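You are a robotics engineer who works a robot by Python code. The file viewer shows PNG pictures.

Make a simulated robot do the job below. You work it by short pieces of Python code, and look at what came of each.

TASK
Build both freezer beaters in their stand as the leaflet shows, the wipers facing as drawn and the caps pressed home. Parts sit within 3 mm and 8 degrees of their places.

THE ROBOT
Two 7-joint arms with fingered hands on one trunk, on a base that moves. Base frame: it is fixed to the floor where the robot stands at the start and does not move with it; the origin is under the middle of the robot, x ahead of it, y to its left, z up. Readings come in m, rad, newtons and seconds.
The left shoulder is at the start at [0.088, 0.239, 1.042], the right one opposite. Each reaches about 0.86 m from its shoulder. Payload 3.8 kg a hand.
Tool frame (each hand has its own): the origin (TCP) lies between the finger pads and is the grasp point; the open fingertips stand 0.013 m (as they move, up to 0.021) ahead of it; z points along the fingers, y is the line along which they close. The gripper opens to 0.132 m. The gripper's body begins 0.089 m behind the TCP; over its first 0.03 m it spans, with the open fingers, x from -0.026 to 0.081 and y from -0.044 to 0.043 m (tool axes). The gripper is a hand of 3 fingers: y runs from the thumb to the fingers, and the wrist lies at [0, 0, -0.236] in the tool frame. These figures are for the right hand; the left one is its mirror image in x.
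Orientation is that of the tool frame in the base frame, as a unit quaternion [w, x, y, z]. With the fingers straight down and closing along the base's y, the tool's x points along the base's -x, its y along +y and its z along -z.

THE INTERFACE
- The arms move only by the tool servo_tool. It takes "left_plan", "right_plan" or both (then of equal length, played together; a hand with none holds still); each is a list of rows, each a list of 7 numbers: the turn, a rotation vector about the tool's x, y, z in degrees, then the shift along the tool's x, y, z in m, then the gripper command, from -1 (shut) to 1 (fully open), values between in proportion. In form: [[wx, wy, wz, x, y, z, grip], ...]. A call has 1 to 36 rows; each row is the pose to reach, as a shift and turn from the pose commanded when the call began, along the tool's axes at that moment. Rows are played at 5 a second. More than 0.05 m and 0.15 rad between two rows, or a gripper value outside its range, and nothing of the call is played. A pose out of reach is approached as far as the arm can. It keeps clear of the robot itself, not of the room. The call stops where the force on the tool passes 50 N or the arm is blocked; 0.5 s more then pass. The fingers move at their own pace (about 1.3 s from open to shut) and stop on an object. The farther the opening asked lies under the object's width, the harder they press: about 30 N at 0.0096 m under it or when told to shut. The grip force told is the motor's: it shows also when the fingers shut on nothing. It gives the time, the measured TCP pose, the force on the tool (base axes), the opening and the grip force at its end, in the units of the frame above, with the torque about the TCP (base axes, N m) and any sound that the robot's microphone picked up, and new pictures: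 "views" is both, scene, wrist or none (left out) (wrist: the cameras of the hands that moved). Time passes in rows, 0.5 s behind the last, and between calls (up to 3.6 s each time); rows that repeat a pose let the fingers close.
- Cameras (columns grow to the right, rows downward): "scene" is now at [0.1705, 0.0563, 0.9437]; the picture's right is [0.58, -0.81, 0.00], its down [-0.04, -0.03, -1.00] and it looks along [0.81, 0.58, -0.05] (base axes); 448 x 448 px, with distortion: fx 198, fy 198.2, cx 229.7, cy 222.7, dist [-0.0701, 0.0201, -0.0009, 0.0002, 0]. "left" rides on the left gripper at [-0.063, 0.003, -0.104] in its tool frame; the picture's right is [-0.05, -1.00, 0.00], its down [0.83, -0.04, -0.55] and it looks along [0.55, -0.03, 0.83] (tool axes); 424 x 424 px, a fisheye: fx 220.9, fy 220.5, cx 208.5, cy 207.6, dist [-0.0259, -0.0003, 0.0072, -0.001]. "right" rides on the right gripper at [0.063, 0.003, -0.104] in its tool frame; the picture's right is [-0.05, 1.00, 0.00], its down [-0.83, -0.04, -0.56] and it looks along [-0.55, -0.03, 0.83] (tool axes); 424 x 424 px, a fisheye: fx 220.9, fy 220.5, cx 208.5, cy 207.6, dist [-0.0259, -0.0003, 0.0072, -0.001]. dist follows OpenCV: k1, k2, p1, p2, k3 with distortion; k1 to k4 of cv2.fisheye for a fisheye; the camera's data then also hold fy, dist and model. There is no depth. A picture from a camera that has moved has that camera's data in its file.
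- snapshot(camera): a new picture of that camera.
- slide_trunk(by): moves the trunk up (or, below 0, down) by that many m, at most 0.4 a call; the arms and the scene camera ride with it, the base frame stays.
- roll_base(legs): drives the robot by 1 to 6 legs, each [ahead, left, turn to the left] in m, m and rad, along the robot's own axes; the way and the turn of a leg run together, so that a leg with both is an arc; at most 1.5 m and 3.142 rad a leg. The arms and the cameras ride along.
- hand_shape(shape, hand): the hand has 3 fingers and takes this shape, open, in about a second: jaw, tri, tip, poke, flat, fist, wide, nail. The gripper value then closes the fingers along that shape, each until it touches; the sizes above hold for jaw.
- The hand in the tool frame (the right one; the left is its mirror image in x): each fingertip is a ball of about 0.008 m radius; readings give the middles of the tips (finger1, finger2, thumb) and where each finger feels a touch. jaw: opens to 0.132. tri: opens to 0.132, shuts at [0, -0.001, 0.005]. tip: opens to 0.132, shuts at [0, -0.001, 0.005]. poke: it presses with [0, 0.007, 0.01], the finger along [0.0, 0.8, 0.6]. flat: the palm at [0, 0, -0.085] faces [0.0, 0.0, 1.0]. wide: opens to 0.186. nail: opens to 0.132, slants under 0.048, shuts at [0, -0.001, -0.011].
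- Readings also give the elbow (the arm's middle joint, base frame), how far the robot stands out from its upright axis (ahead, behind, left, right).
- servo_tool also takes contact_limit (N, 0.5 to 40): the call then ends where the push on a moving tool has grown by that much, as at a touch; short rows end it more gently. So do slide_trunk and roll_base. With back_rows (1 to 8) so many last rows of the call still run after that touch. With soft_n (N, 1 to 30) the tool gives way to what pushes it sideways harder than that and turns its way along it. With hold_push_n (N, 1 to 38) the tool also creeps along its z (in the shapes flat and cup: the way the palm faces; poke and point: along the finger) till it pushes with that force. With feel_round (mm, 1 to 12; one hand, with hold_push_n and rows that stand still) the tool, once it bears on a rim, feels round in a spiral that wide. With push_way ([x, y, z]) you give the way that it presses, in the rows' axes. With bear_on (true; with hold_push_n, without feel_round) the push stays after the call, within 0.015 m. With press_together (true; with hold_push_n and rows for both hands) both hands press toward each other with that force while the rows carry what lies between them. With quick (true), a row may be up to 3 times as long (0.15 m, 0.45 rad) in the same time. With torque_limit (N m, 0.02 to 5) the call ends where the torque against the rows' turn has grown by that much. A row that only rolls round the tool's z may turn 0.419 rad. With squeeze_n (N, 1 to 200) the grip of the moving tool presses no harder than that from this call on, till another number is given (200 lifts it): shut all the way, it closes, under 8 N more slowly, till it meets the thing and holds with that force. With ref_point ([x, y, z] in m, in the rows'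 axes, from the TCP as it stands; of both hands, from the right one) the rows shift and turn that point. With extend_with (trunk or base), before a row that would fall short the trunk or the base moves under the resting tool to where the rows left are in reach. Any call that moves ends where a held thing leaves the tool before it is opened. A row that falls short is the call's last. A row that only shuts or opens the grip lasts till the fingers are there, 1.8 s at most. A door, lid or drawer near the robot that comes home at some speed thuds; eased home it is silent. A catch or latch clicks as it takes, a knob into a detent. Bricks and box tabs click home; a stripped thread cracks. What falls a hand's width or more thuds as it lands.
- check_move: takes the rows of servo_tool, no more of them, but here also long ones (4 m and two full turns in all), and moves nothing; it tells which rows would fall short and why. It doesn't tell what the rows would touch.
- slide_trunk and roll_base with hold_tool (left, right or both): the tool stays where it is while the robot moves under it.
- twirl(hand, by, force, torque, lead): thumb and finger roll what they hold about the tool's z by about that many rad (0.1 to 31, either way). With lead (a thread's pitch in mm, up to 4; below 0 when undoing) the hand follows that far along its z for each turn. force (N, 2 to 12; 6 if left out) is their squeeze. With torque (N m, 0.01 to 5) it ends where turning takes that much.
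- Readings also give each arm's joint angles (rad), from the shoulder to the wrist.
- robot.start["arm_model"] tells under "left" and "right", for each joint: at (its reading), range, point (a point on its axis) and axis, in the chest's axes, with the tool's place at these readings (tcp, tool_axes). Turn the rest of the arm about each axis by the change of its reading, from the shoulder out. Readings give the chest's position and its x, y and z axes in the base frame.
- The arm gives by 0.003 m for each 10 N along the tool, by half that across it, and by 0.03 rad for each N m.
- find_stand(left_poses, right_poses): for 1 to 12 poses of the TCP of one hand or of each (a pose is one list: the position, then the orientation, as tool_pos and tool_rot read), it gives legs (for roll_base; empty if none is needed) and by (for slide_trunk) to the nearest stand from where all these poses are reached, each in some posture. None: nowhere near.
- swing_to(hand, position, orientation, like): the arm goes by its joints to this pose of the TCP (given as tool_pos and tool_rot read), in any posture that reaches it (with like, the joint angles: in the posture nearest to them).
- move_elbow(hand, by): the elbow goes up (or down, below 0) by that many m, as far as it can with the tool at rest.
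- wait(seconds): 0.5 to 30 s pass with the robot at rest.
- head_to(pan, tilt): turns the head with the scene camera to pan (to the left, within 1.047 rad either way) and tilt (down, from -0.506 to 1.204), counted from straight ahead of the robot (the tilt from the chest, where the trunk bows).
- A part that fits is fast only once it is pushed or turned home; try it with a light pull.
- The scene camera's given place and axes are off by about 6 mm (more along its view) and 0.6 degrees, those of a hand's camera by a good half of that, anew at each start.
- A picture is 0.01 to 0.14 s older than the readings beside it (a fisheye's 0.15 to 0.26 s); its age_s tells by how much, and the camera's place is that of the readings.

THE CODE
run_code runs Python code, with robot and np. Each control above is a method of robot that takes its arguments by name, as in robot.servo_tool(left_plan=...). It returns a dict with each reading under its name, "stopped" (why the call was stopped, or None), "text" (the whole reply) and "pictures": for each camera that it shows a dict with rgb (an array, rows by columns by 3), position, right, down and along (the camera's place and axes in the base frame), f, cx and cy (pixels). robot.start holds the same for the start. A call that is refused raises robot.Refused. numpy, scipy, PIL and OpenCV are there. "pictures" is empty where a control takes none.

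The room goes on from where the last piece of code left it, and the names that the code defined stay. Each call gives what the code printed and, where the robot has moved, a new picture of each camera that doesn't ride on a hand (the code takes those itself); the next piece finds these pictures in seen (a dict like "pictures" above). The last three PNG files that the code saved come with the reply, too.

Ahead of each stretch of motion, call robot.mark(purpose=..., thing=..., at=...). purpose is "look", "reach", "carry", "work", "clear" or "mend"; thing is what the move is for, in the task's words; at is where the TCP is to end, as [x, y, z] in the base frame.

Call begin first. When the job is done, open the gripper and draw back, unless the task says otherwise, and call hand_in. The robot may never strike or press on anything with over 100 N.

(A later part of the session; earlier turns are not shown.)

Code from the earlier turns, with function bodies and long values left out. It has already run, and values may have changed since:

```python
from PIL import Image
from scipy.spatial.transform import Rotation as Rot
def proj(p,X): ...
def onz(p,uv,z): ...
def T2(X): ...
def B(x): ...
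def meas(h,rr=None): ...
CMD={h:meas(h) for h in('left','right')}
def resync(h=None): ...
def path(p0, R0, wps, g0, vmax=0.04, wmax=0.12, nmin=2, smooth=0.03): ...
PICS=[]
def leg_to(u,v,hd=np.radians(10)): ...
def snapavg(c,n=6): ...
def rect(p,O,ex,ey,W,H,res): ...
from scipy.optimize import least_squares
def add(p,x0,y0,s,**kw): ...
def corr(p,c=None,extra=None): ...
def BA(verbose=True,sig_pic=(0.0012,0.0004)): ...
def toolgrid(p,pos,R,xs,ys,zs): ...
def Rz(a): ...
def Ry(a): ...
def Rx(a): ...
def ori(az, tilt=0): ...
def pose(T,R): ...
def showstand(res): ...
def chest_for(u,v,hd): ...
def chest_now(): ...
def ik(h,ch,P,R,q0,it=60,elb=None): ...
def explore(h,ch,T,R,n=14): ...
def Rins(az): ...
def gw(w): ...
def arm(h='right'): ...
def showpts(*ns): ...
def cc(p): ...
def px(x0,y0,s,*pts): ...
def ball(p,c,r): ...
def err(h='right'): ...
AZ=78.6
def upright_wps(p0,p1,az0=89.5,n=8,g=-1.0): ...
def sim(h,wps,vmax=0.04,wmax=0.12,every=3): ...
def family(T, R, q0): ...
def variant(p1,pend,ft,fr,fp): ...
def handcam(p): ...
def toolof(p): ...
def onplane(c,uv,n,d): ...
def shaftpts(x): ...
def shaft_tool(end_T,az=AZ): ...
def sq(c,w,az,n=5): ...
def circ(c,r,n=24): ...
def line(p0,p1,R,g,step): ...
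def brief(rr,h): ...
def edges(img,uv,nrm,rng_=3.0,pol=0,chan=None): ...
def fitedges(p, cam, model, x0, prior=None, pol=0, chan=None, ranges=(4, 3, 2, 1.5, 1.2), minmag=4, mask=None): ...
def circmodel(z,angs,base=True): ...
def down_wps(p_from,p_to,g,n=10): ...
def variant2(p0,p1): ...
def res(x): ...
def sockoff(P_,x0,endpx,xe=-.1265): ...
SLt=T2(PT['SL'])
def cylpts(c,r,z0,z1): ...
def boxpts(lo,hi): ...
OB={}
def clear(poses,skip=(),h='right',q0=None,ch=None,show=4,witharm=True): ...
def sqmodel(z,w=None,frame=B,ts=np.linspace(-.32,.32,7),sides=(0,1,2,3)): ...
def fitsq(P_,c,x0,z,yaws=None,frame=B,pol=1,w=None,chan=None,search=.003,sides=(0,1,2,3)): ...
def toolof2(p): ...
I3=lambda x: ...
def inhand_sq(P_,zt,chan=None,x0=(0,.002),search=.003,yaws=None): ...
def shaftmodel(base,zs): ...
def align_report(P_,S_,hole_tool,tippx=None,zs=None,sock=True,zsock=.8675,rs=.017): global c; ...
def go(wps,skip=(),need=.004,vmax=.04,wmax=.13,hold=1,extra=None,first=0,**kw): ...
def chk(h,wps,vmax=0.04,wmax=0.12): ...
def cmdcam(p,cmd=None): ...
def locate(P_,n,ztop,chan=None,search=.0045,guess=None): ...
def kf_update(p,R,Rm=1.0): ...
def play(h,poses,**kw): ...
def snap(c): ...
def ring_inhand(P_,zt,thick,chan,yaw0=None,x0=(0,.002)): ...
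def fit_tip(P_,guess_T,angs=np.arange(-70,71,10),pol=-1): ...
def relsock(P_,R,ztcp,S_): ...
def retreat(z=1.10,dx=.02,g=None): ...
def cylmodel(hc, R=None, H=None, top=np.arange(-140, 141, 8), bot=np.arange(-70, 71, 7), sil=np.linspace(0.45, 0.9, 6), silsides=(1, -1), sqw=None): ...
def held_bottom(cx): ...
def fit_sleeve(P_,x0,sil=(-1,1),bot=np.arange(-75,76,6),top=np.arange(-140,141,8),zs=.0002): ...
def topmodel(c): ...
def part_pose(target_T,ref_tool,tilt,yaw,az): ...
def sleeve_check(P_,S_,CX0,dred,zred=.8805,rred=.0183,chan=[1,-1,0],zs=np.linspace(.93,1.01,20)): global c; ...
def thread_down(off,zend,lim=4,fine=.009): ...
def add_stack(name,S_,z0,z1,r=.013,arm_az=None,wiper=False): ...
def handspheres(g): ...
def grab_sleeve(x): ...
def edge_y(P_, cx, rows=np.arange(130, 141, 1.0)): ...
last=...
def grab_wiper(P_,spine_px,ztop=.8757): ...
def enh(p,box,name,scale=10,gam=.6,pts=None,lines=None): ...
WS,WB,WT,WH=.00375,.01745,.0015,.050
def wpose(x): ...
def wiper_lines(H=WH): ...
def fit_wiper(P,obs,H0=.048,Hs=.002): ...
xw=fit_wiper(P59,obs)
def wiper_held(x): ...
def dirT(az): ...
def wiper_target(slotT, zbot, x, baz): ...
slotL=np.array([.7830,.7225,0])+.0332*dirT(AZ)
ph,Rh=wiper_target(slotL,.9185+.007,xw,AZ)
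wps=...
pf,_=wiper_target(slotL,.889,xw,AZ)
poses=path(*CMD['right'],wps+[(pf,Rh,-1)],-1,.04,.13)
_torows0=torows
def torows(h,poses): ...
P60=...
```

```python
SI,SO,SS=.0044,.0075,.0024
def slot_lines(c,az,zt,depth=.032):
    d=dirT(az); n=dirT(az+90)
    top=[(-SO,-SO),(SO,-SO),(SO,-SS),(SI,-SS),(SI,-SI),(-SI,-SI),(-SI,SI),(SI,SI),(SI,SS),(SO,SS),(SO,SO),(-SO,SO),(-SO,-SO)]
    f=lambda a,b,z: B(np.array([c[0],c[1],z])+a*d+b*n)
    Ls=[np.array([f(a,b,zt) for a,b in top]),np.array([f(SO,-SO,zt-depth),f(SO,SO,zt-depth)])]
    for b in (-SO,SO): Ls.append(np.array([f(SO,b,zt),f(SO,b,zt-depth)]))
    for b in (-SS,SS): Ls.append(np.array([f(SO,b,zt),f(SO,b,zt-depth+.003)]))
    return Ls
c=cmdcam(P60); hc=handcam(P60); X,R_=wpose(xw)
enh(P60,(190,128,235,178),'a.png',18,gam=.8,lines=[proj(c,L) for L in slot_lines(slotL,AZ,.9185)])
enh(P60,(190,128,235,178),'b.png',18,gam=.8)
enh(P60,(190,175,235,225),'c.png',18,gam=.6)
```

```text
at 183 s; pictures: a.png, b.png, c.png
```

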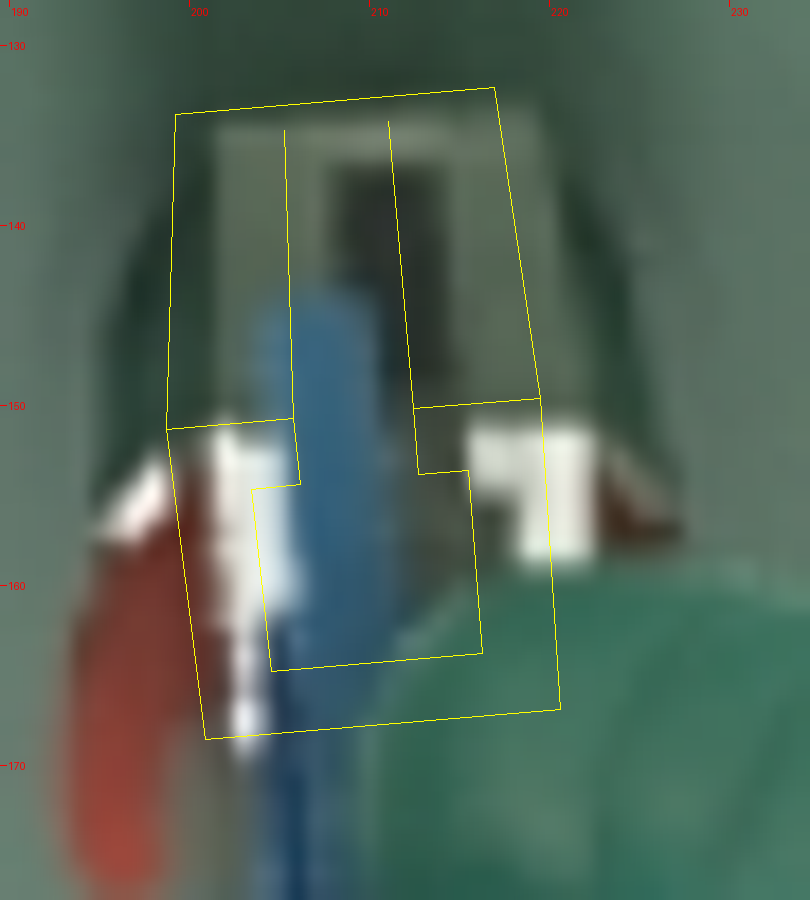

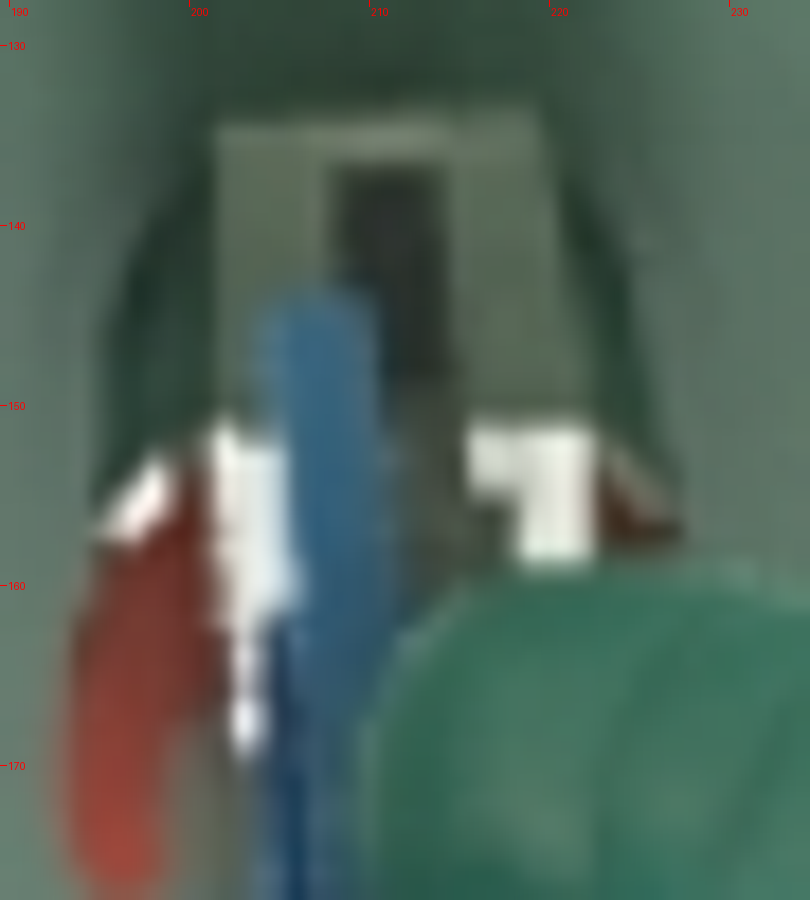

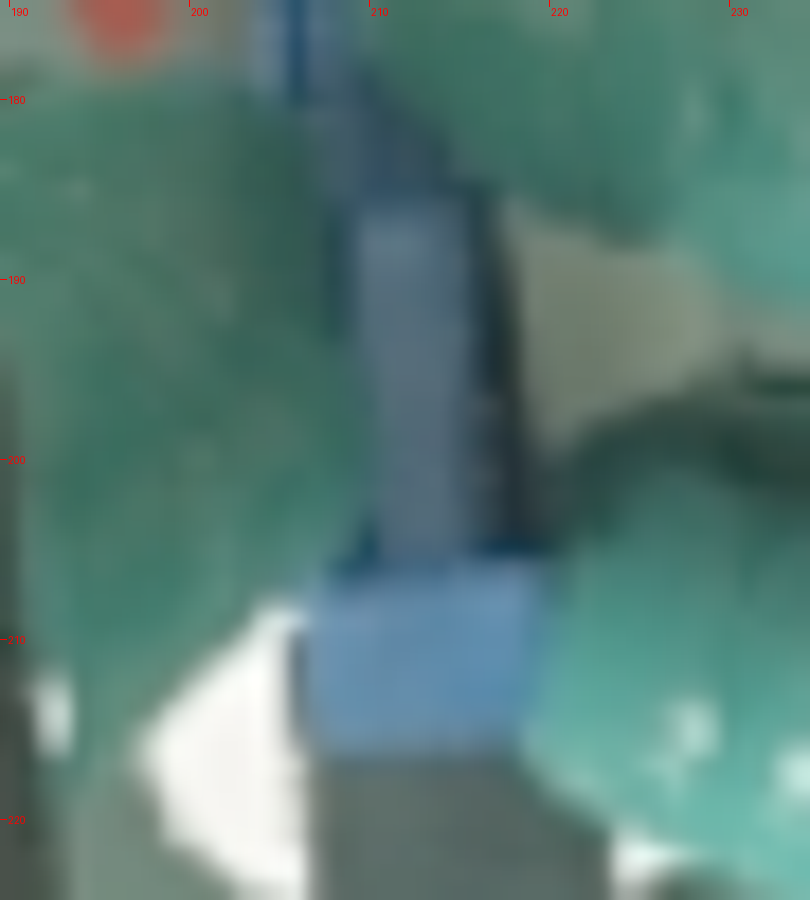

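```python
def fit_slot(P,obs,c0,az,zt):
    c=cmdcam(P)
    def res(x):
        d=dirT(az+np.degrees(x[3])); n=dirT(az+90+np.degrees(x[3])); r=[]
        for (a,b,dz),uv,s in obs:
            r+=list((proj(c,B(np.array([c0[0]+x[0],c0[1]+x[1],zt+x[2]+dz])+a*d+b*n))-uv)/s)
        return np.r_[r,x[:2]/.004,x[2]/.0007,x[3]/np.radians(2)]
    s=least_squares(res,np.zeros(4),x_scale=.001); x=s.x
    print('slot T',(np.array(c0[:2])+x[:2]).round(4),'d',(x[:3]*1e3).round(2),'yaw',np.degrees(x[3]).round(2),'rms',np.sqrt(np.mean(s.fun[:-4]**2)).round(2))
    return np.array([c0[0]+x[0],c0[1]+x[1],zt+x[2]]),az+np.degrees(x[3])
# image right = tool +y = table az-90
obsS=[((SO,SO,0),(201.3,151.9),.5),((SO,-SO,0),(222.5,151.0),.4),((SO,-SS,0),(215.4,151.1),.4),((SI,-SS,0),(215.6,154.8),.4),((SI,-SI,0),(218.2,154.7),.4),
      ((SO,SO,-.032),(201.5,134.3),.6),((SO,-SO,-.032),(219.3,133.5),.6)]
print(proj(cmdcam(P60),B(slotL+[0,0,.9185]+SO*dirT(AZ)+SO*dirT(AZ+90))))
sc,saz=fit_slot(P60,obsS,slotL,AZ,.9185)
obs=[((-WS,-WS,0),(207,216.4),.5),((-WS,WS,0),(220.5,216.0),.8),((WS,-WS,0),(206.4,206.3),.6),((WS,WS,0),(220.4,205.3),.6),
     ((WB,-WT,0),(209.3,185.7),.4),((WB,WT,0),(215.1,185.4),.4),((WB,-WT,1),(205,143.7),.3),((WB,WT,1),(209.7,143.5),.3),((WS,-WS,1),(204.3,161.8),.5),((WS,-WT,0),(210.4,206),.5),((WS,WT,0),(215.7,205.5),.5)]
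xw2=fit_wiper(P60,obs,.0476,.001); X,R_=wpose(xw2)
p0,R0=CMD['right']; bot=T2(p0+R0@(X+R_@[0,0,xw2[6]])); print('wiper bottom',bot,'slot-bottom (along,across mm)',((sc-bot)@dirT(AZ)*1e3).round(2),((sc-bot)@dirT(AZ+90)*1e3).round(2))
enh(P60,(185,128,240,225),'a.png',10,gam=.8,lines=[proj(cmdcam(P60),L) for L in slot_lines(sc,saz,sc[2])]+[proj(hc,X+L@R_.T) for L in wiper_lines(xw2[6])])
pt,Rt=wiper_target(sc,sc[2]+.002,xw2,saz); print((T2(pt-p0)*1e3).round(1),Rot.from_matrix(R0.T@Rt).as_rotvec(degrees=True))
```

```text
[198.7575835  151.37478738]
slot T [0.7912 0.7538] d [ 1.59 -1.22  0.1 ] yaw -1.44 rms 0.3
shift mm [-0.24 -0.01 -0.03] rot deg [ 2.16 -0.71 -0.55] H 0.0472 rms 0.6
wiper bottom [0.78847527 0.75446763 0.92570844] slot-bottom (along,across mm) -0.1 -2.75
[ 1.6 -0.4 -5.1] [-1.49491811  0.07203866  0.27674942]
at 183 s; pictures: a.png
```

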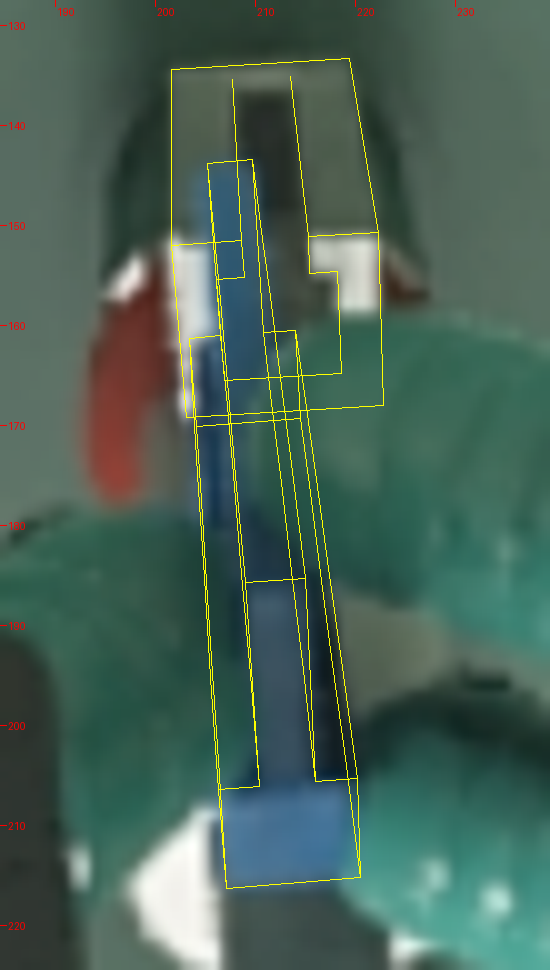

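```python
play('right',path(p0,R0,[(pt,Rt,-1)],-1,nmin=2)+[(pt,Rt,-1)]*2)
P61=snapavg('right',6); hc=handcam(P61)
enh(P61,(190,128,235,178),'a.png',18,gam=.8,lines=[proj(cmdcam(P61),L) for L in slot_lines(sc,saz,sc[2])]+[proj(hc,X+L@R_.T) for L in wiper_lines(xw2[6])])
enh(P61,(190,128,235,178),'b.png',18,gam=.8)
enh(P61,(185,128,240,225),'c.png',10,gam=.8,lines=[proj(hc,X+L@R_.T) for L in wiper_lines(xw2[6])[:1]])
```

```text
t=183.8 right T[0.7938 0.7616 0.9676] cmd-meas(mm)[-0.7 -0.1 -3.8] rot[-0.1 -0.1  0.1] F[-0.6  1.7  5.5] M[ 0.01 -0.01  0.01] w=0.0027 gf=11.5
    right_touch: [[0.0095, 0.0011, 0.0058], [-0.012, 0.0035, 0.0037], [-0.0006, -0.0027, 0.0046]]
at 184 s; pictures: scene, a.png, b.png, c.png
```

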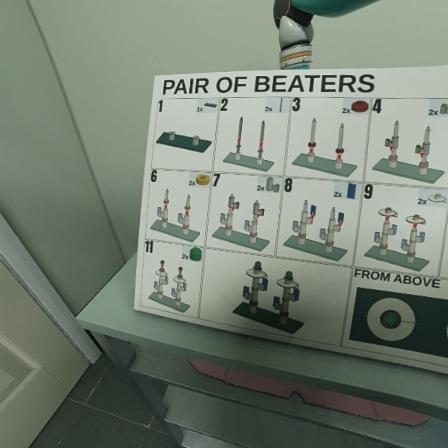

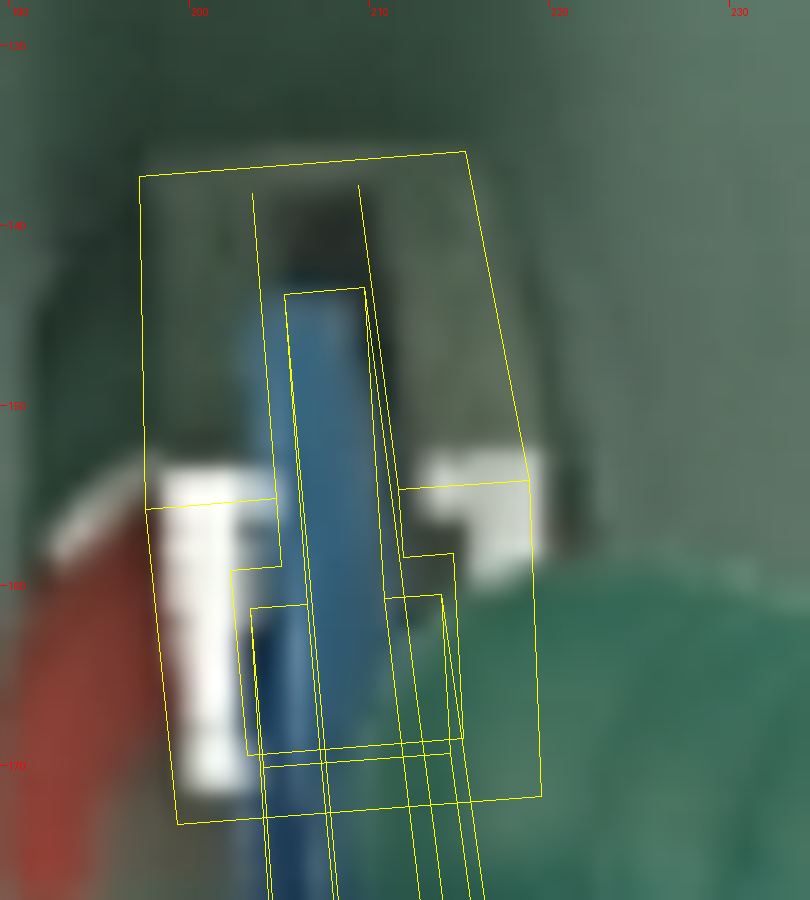

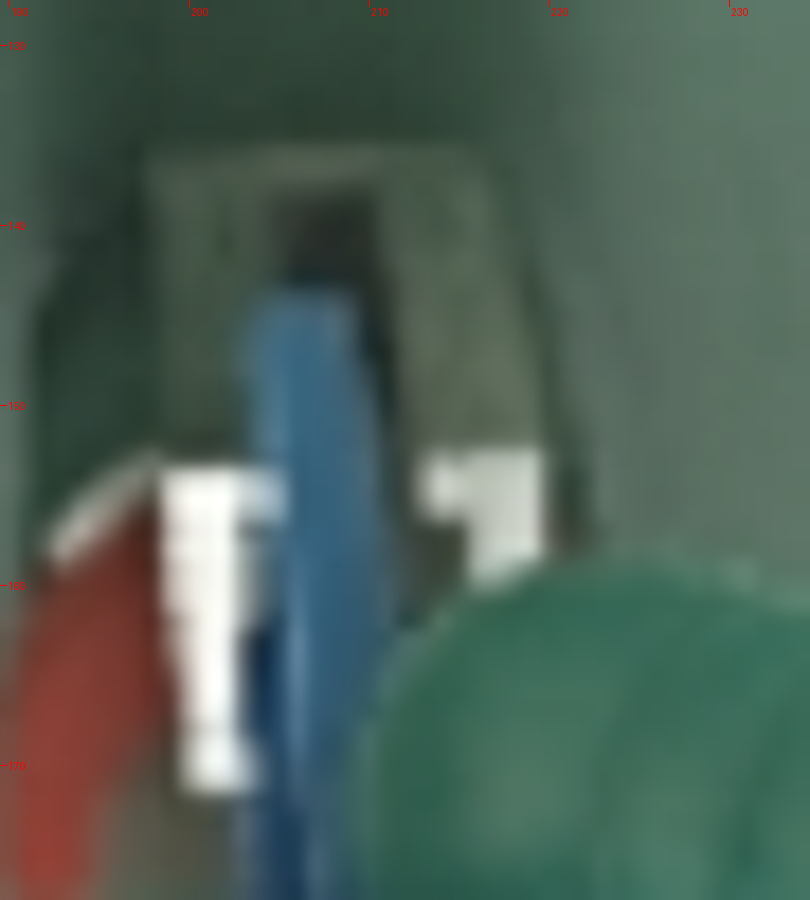

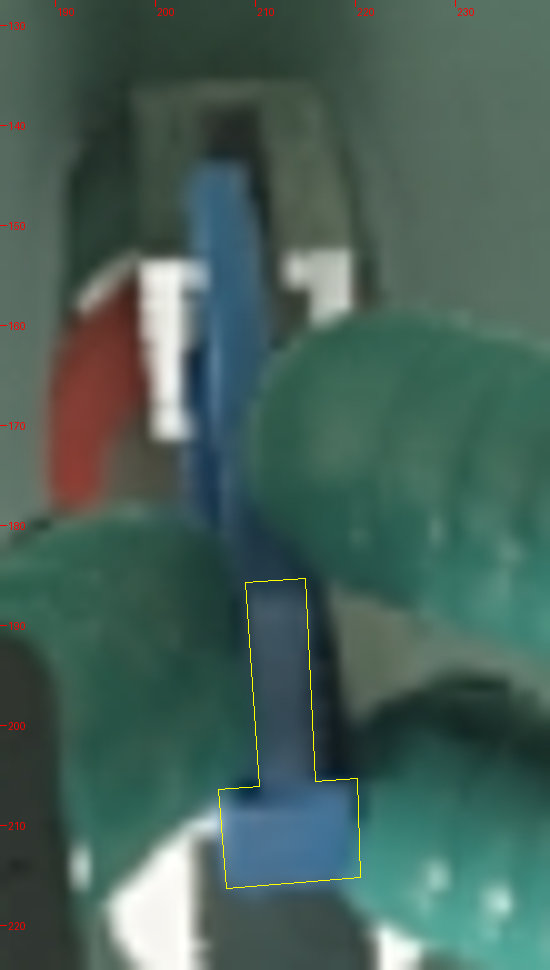

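```python
P61['cmd']=(CMD['right'][0]+[0,0,.0036],CMD['right'][1])
obsS=[((SO,SO,0),(198.4,153.4),.4),((SO,-SO,0),(219.6,152.3),.4),((SO,-SS,0),(212.6,152.5),.4),((SI,-SS,0),(212.9,156.4),.4),((SI,-SI,0),(215.5,156.3),.4),((SI,SI,0),(202.7,156.8),.4),((-SO,SO,0),(199.6,171.5),.6),
      ((SO,SO,-.032),(197.8,135.7),.6),((SO,-SO,-.032),(216.2,135.4),.6)]
sc2,saz2=fit_slot(P61,obsS,sc,saz,.9185)
def slotcoord(P,uv,sc,az):
    q=T2(onz(cmdcam(P),uv,sc[2]))-sc; return np.array([q@dirT(az),q@dirT(az+90)])*1e3
print('blade bottom',slotcoord(P61,(206.3,143.6),sc2,saz2),'want 17.45,0')
print('spine FL',slotcoord(P61,(203.0,162.3),sc2,saz2),'want 3.75,3.75')
# refit wiper with longer lengths
obs=[((-WS,-WS,0),(207,217),.6),((WS,-WS,0),(206.4,208),.6),((WS,WS,0),(220.2,206.5),.6),
     ((WB,-WT,0),(209.0,186),.6),((WB,WT,0),(214.8,185.7),.6),((WB,-WT,1),(204,143.7),.3),((WB,WT,1),(208.7,143.5),.3),((WS,-WS,1),(203.0,162.3),.5),((WS,-WT,0),(210.2,207.6),.5),((WS,WT,0),(215.5,207),.5)]
for H0 in (.048,.050,.052,.054):
    x_=fit_wiper(P61,obs,H0,.0001); X,R_=wpose(x_); p0,R0=P61['cmd']; bot=T2(p0+R0@(X+R_@[0,0,x_[6]])); print(bot, ((sc2-bot)@dirT(saz2)*1e3).round(2),((sc2-bot)@dirT(saz2+90)*1e3).round(2))
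enh(P61,(190,175,235,225),'c.png',18,gam=.5)
```

```text
slot T [0.7917 0.7534] d [ 0.5  -0.39  0.25] yaw -1.33 rms 0.6
blade bottom [15.12704857  1.67571995] want 17.45,0
spine FL [-0.14526826  4.73847603] want 3.75,3.75
shift mm [-0.5  -0.11 -0.54] rot deg [ 2.76 -0.63 -0.89] H 0.048 rms 0.78
[0.79053101 0.75385091 0.92399328] -0.13 -1.19
shift mm [-0.78 -0.11 -0.29] rot deg [ 2.73 -1.65 -0.84] H 0.05 rms 0.78
[0.79026698 0.7526806  0.92180926] 1.07 -1.16
shift mm [-1.02 -0.12 -0.08] rot deg [ 2.7  -2.6  -0.79] H 0.052 rms 0.8
[0.79001044 0.7515401  0.9196688 ] 2.24 -1.13
shift mm [-1.23 -0.12  0.1 ] rot deg [ 2.67 -3.49 -0.75] H 0.054 rms 0.85
[0.7897605  0.75042567 0.91756584] 3.38 -1.1
at 184 s; pictures: c.png
```

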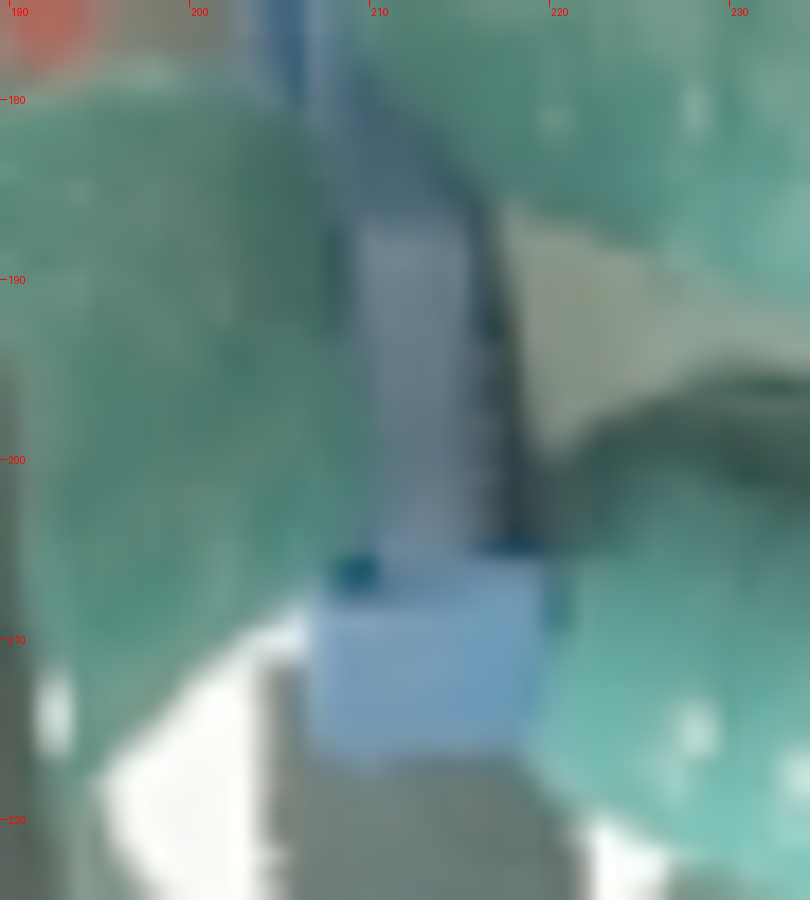

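```python
xw3=fit_wiper(P61,obs,.0518,.0001); X,R_=wpose(xw3); p0,R0=P61['cmd']; zb=T2(p0+R0@(X+R_@[0,0,xw3[6]]))[2]; print(zb)
pa,Ra=wiper_target(sc2,zb+.0012,xw3,saz2); print((T2(pa-p0)*1e3).round(1),Rot.from_matrix(R0.T@Ra).as_rotvec(degrees=True))
pup=p0+[0,0,.0012]
rr=play('right',[(pup,R0,-1),(pa,Ra,-1),(pa,Ra,-1)]+line(pa,pa-[0,0,.008],Ra,-1,.002)+line(pa-[0,0,.008],pa-[0,0,.034],Ra,-1,.005),contact_limit=4)
print(rr['stopped'],T2(CMD['right'][0]),T2(pa))
P62=snapavg('right',6); enh(P62,(180,125,250,225),'b.png',9,gam=.8)
```

```text
shift mm [-0.99 -0.12 -0.1 ] rot deg [ 2.7  -2.51 -0.8 ] H 0.0518 rms 0.8
0.9198810655646205
[1.1 0.4 1.5] [-0.27939822  1.74312269  1.68155162]
t=187.1 right T[0.7962 0.7619 0.9405] cmd-meas(mm)[-2.  -0.1  0. ] rot[-0.   0.   0.2] F[-1.1  1.9  2.3] M[ 0.02 -0.   -0.02] w=0.0026 gf=12.4
    right_touch: [[0.009, 0.0009, 0.0049], [-0.0125, 0.0039, 0.0037], [-0.0012, -0.0031, 0.0035]]
    stopped in row 13 (right hand): the force on the tool changed by as much as was asked; the commanded pose now lies on the row's line, as far along as the tool got
stopped in row 13 (right hand): the force on the tool changed by as much as was asked; the commanded pose now lies on the row's line, as far along as the tool got [0.79422657 0.76184306 0.9405    ] [0.79422657 0.76184306 0.96891799]
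at 187 s; pictures: scene, b.png
```

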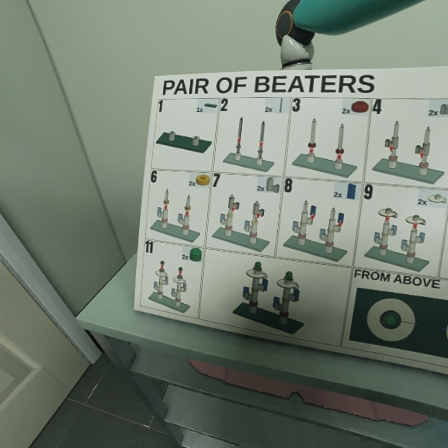

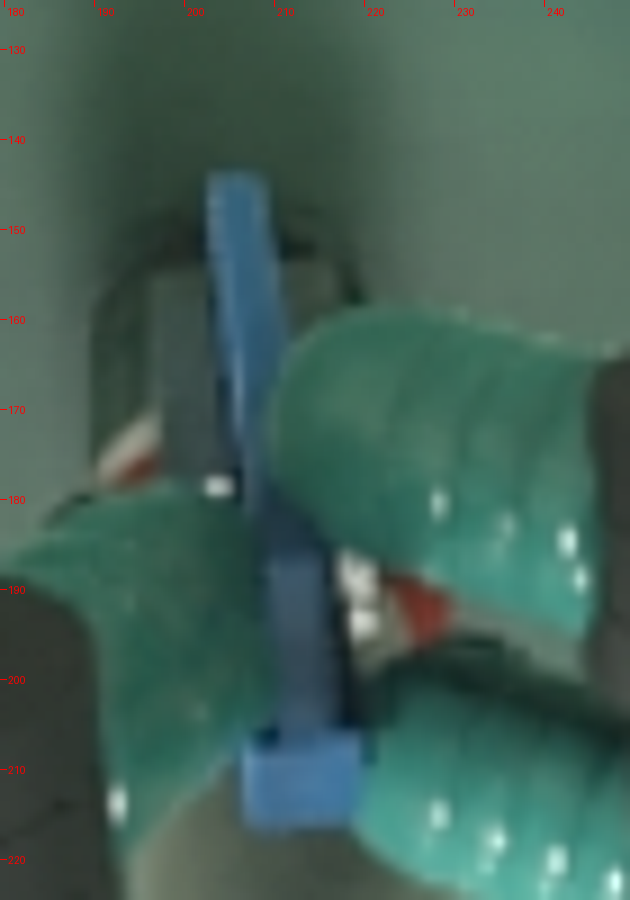

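```python
p0,R0=CMD['right']
robot.mark(purpose='clear',thing='lower wiper in the left beater',at=list(map(float,p0+[0,0,.02])))
g=gw(.024)
play('right',[(p0,R0,g),(p0,R0,g),(p0+[0,0,.008],R0,g),(p0+[0,0,.02],R0,g),(p0+[0,0,.02],R0,g),(p0+[0,0,.02],R0,g)])
HELD=[]
P63=snapavg('right',6); c=cmdcam(P63)
def wiper_world(sc,az,ztop,H=.05):
    Rw=np.array([B(dirT(az)),np.cross([0,0,-1.],B(dirT(az))),[0,0,-1.]]).T
    return [B([sc[0],sc[1],ztop])+L@Rw.T for L in wiper_lines(H)]
enh(P63,(180,115,250,215),'a.png',9,gam=.8)
enh(P63,(180,115,250,215),'b.png',9,gam=.8,lines=[proj(c,L) for L in slot_lines(sc2,saz2,.9185)+wiper_world(sc2,saz2,.9415,.052)[:2]])
```

```text
t=189.3 right T[0.7943 0.76   0.9597] cmd-meas(mm)[0.3 1.7 0.1] rot[-0.   0.1  0.2] F[-0.7 -0.3 -0.1] M[ 0.03 -0.01 -0.01] w=0.0253 gf=0.0
at 189 s; pictures: scene, a.png, b.png
```

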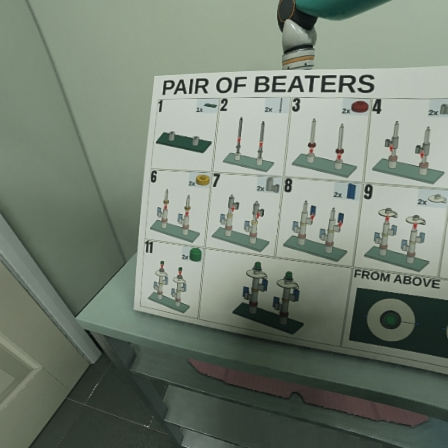

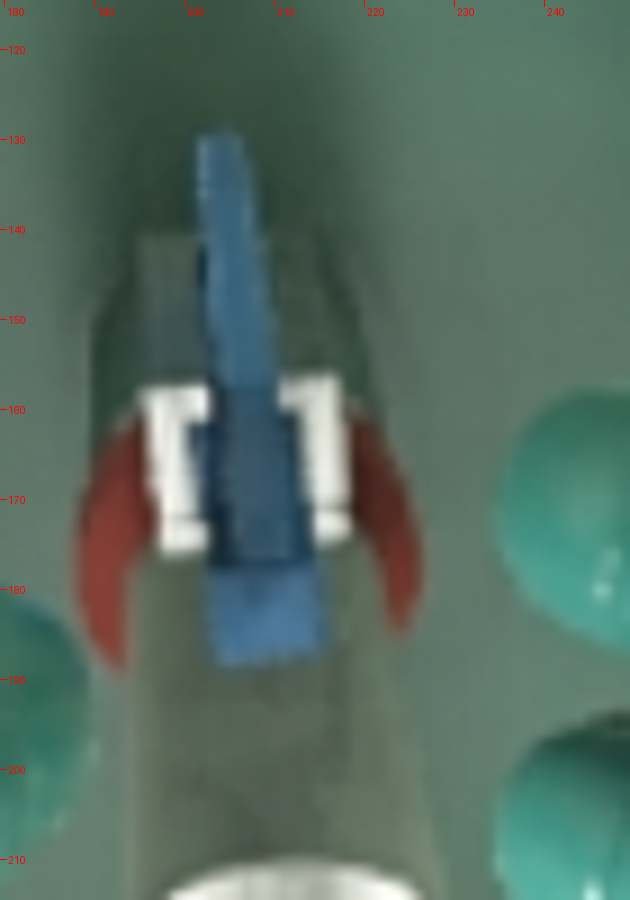

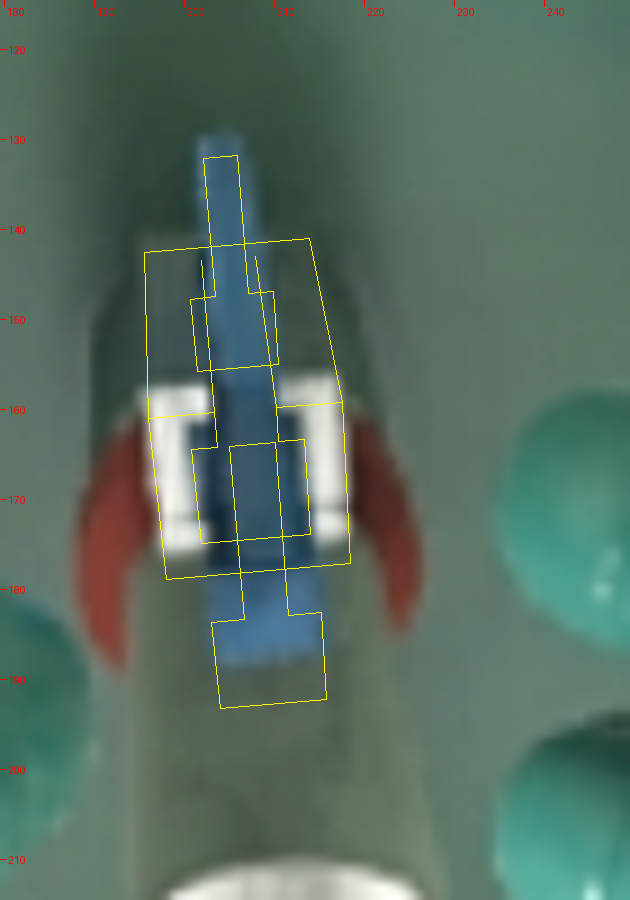

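```python
add_stack('SL',SLt,.8865,.9415,.013,AZ,True)
def wiper_hover(uv):
    return B([uv[0],uv[1]-.0076,.897]),ori(90.5,10)
phv,Rhv=wiper_hover((.4924,.3539))
robot.mark(purpose='reach',thing='second lower wiper',at=list(map(float,phv-[0,0,.025])))
R0=CMD['right'][1]
wps=[(B([.798,.783,1.06]),R0,g),(B([.765,.745,1.13]),ori(-70,8),g),(B([.68,.55,1.13]),ori(0,0),g),(B([.535,.39,1.0]),ori(66,7),g),(phv+[0,0,.03],Rhv,g),(phv,Rhv,g)]
if go(wps,need=.0015,hold=3):
    P64=snapavg('right',6); Image.fromarray(P64['rgb']).resize((848,848),Image.BICUBIC).save('a.png')
    enh(P64,(185,125,240,205),'b.png',11,gam=.9,lines=[proj(cmdcam(P64),L) for L in wiper_world((.4924,.3539),-89.5,.8757)[:1]])
```

```text
clearance [('W2', 13, 31), ('SL', 16, 0), ('leaflet', 25, 21), ('W3', 30, 31)] of 32 qend [ 1.52  2.51 -2.08  2.19  1.81 -0.93 -2.85] elbow [0.25 0.23 1.29] margin 0.0 ikfail []
check: 32 every row is in reach
t=196.4 right T[0.4912 0.3454 0.8962] cmd-meas(mm)[1.2 0.9 0.8] rot[-0.  0. -0.] F[0.4 0.1 0.4] M[-0.01  0.02  0.  ] w=0.0257 gf=0.0
q [1.485, 2.506, -2.066, 2.194, 1.822, -0.904, -2.864] elbow [0.256 0.235 1.299] chest [0.106 0.726 1.181]
at 196 s; pictures: scene, a.png, b.png
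```

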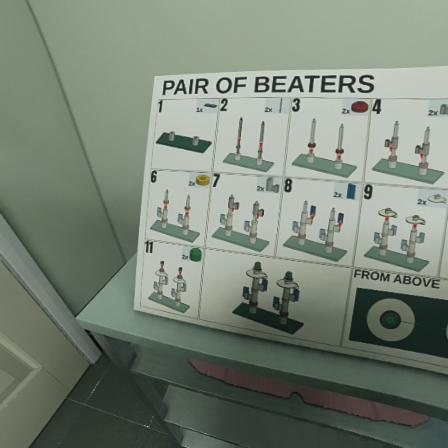

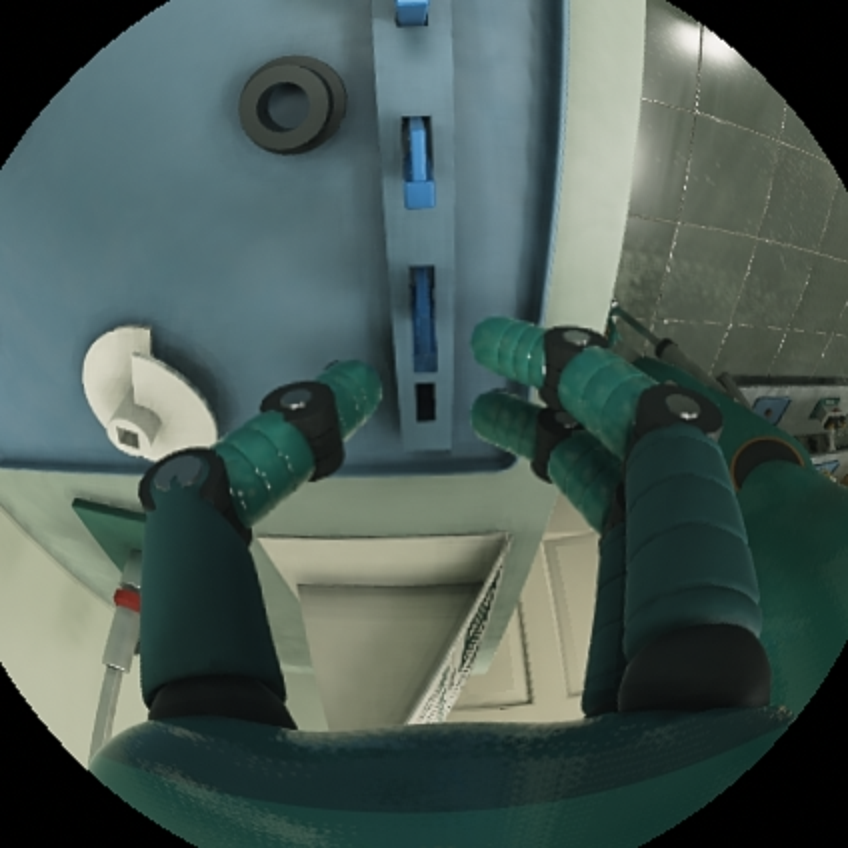

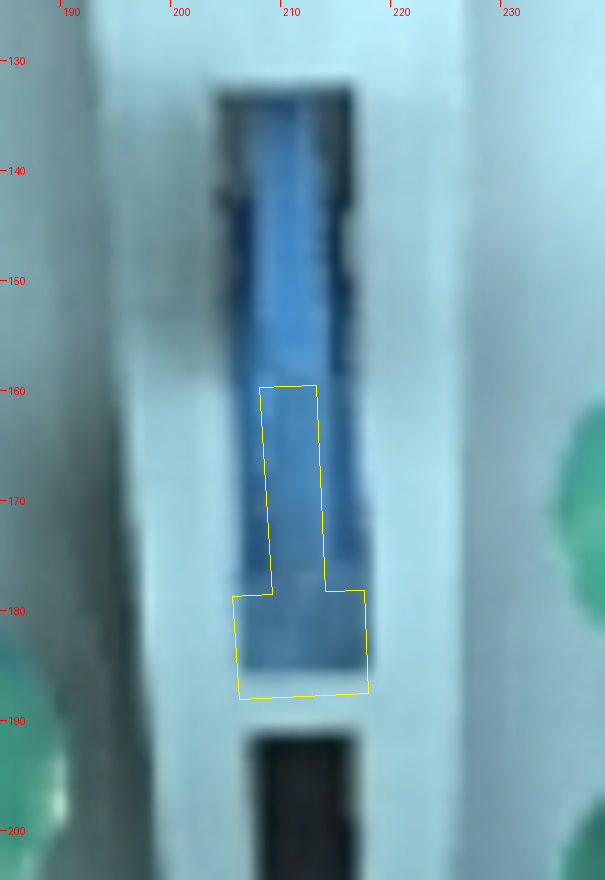

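```python
grab_wiper(P64,(212.3,180.9))
P65=snapavg('right',4); hc=handcam(P65); X,R_=wpose(np.zeros(6))
enh(P65,(185,130,245,225),'a.png',10,lines=[proj(hc,X+L@R_.T) for L in wiper_lines(.05)[:1]])
OB.pop('W2',None)
xn=np.r_[-.0007,0,0,np.radians([1.2,-1.5,-1]),.0518]; HELD=wiper_held(xn)
slotR=np.array([.7558,.5838,0])+(sc2-np.array([.7835,.7212,0]))*[1,1,0]; print(slotR)
ph,Rh=wiper_target(slotR,.9185+.007,xn,AZ-1.3); pf,_=wiper_target(slotR,.890,xn,AZ-1.3)
p0,R0=CMD['right']
wps=[(p0+[0,0,.045],R0,-1),(B([.53,.39,1.0]),ori(62,6),-1),(B([.65,.53,1.09]),ori(0,0),-1),(B([.725,.63,1.10]),ori(-70,8),-1),(B([.768,.648,1.06]),Rh,-1),(ph,Rh,-1)]
poses=path(p0,R0,wps+[(pf,Rh,-1)],-1,.04,.13); clear(poses[3:],show=6); clear(poses[3:-5],show=6); chk('right',wps+[(pf,Rh,-1)],.04,.13);
```

```text
spine [0.4921 0.3521 0.8757] shift [ -0.   -1.6 -24.9]
t=199.2 right T[0.4934 0.3442 0.872 ] cmd-meas(mm)[-1.2  0.3 -0.4] rot[-0.1  0.1  0.1] F[-0.5 -0.1  0.2] M[-0.02  0.04  0.  ] w=0.0036 gf=11.1
    right_touch: [[0.0087, 0.001, 0.0057], [-0.012, 0.0031, 0.0053], [-0.0013, -0.0033, 0.003]]
[[0.0114, 0.0055, 0.0051], [-0.0116, 0.0086, 0.0054], [0.0003, -0.0085, 0.0026]]
[0.7639566  0.61603741 0.        ]
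clearance [('SL', -8, 28), ('SR', -3, 28), ('leaflet', 14, 8), ('W3', 73, 0), ('rack', 79, 0), ('A1', 101, 0)] of 29 qend [ 1.35  1.22 -1.22  1.34  1.55 -1.6   1.17] elbow [0.57 0.44 1.2 ] margin 0.03 ikfail []
clearance [('leaflet', 14, 8), ('SR', 27, 21), ('SL', 49, 23), ('W3', 73, 0), ('rack', 79, 0), ('A1', 101, 0)] of 24 qend [ 1.58  1.24 -1.16  1.32  1.61 -1.85  1.05] elbow [0.57 0.45 1.25] margin 0.03 ikfail []
check: 32 every row is in reach
at 199 s; pictures: scene, a.png
```

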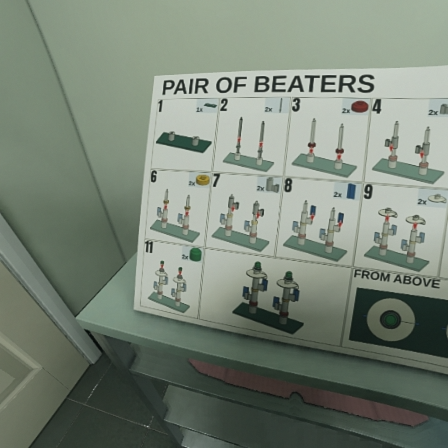

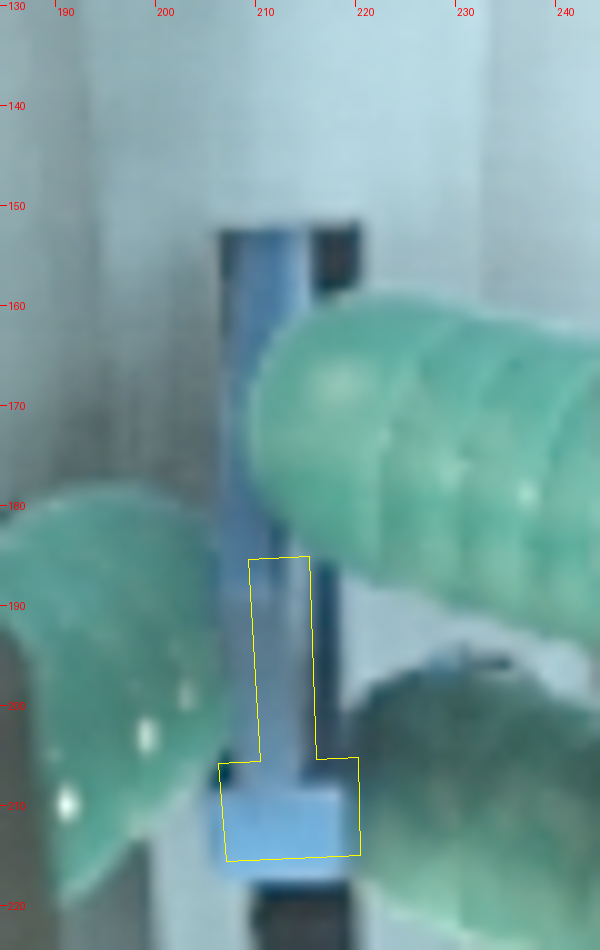

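```python
def sheet(ids,half=70,sc=4):
    ims=[]
    for i in ids:
        p=PICS[i]; st=p['state']; P_=np.array(st['right_tool_pos']); q=st['right_tool_rot']; R=Rot.from_quat([q[1],q[2],q[3],q[0]]).as_matrix()
        uv=proj(p,P_+R@[0,0,-.1]); print(i,uv.round(),'view dir in tool',(R.T@(P_+R@[0,0,-.1]-p['position'])).round(2))
        x0,y0=int(uv[0])-half,int(uv[1])-half
        ims.append(Image.fromarray(p['rgb']).crop((x0,y0,x0+2*half,y0+2*half)).resize((2*half*sc,)*2,Image.BICUBIC))
    W=2*half*sc; S=Image.new('RGB',(W*3,W*((len(ims)+2)//3)))
    for k,im in enumerate(ims): S.paste(im,((k%3)*W,(k//3)*W))
    return S
sheet([1,7,14,19,27,44,3,5],50,4).save('a.png')
```

```text
1 [-12295.   7042.] view dir in tool [-0.22 -0.21 -0.17]
7 [ 406. -585.] view dir in tool [-0.2  -0.12 -0.17]
14 [ 123819. -104403.] view dir in tool [-0.22 -0.23 -0.17]
19 [379. 114.] view dir in tool [-0.01  0.44 -0.09]
27 [382. 113.] view dir in tool [-0.01  0.44 -0.09]
44 [766. 139.] view dir in tool [-0.57  0.42  0.06]
3 [536. 182.] view dir in tool [-0.04 -0.48  0.05]
5 [536. 182.] view dir in tool [-0.04 -0.48  0.05]
at 199 s; pictures: a.png
```

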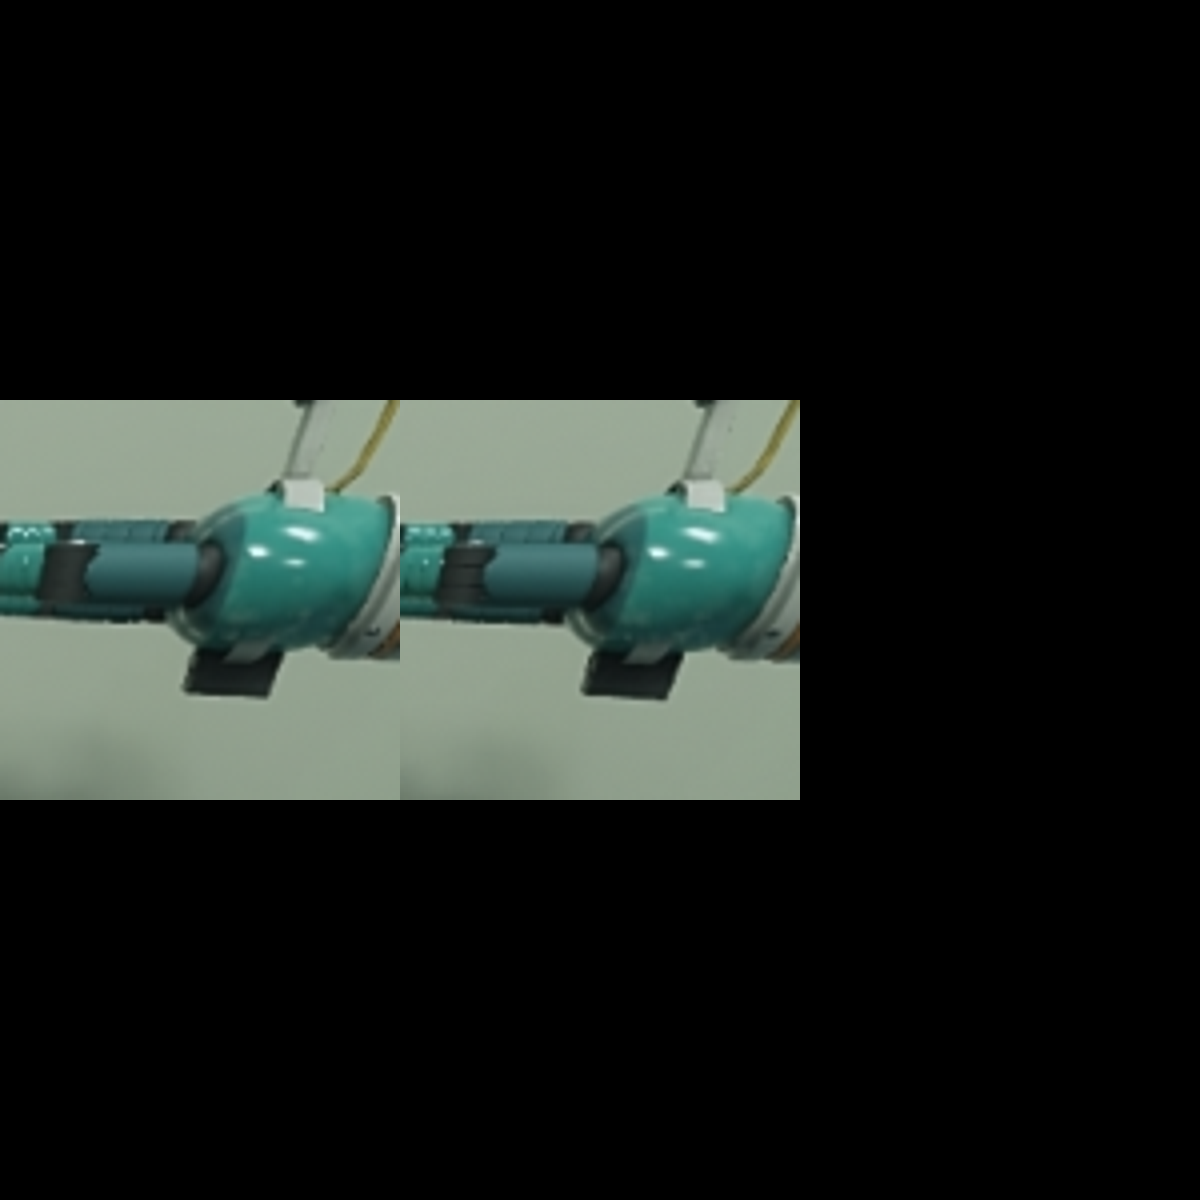

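```python
p=PICS[19]; st=p['state']; P_=np.array(st['right_tool_pos']); q=st['right_tool_rot']; R=Rot.from_quat([q[1],q[2],q[3],q[0]]).as_matrix()
Ls=[]
for x in (-.045,-.026,0,.063,.081): Ls.append(proj(p,P_+np.array([[x,0,z] for z in np.linspace(-.06,-.16,8)])@R.T))
for z in (-.089,-.104,-.119,-.137): Ls.append(proj(p,P_+np.array([[x,0,z] for x in np.linspace(-.05,.09,8)])@R.T))
enh(p,(345,45,425,150),'a.png',10,gam=.9,lines=Ls)
enh(p,(345,45,425,150),'b.png',10,gam=.9)
Image.fromarray(PICS[44]['rgb']).resize((896,896),Image.BICUBIC).save('c.png')
```

```text
at 199 s; pictures: a.png, b.png, c.png
```

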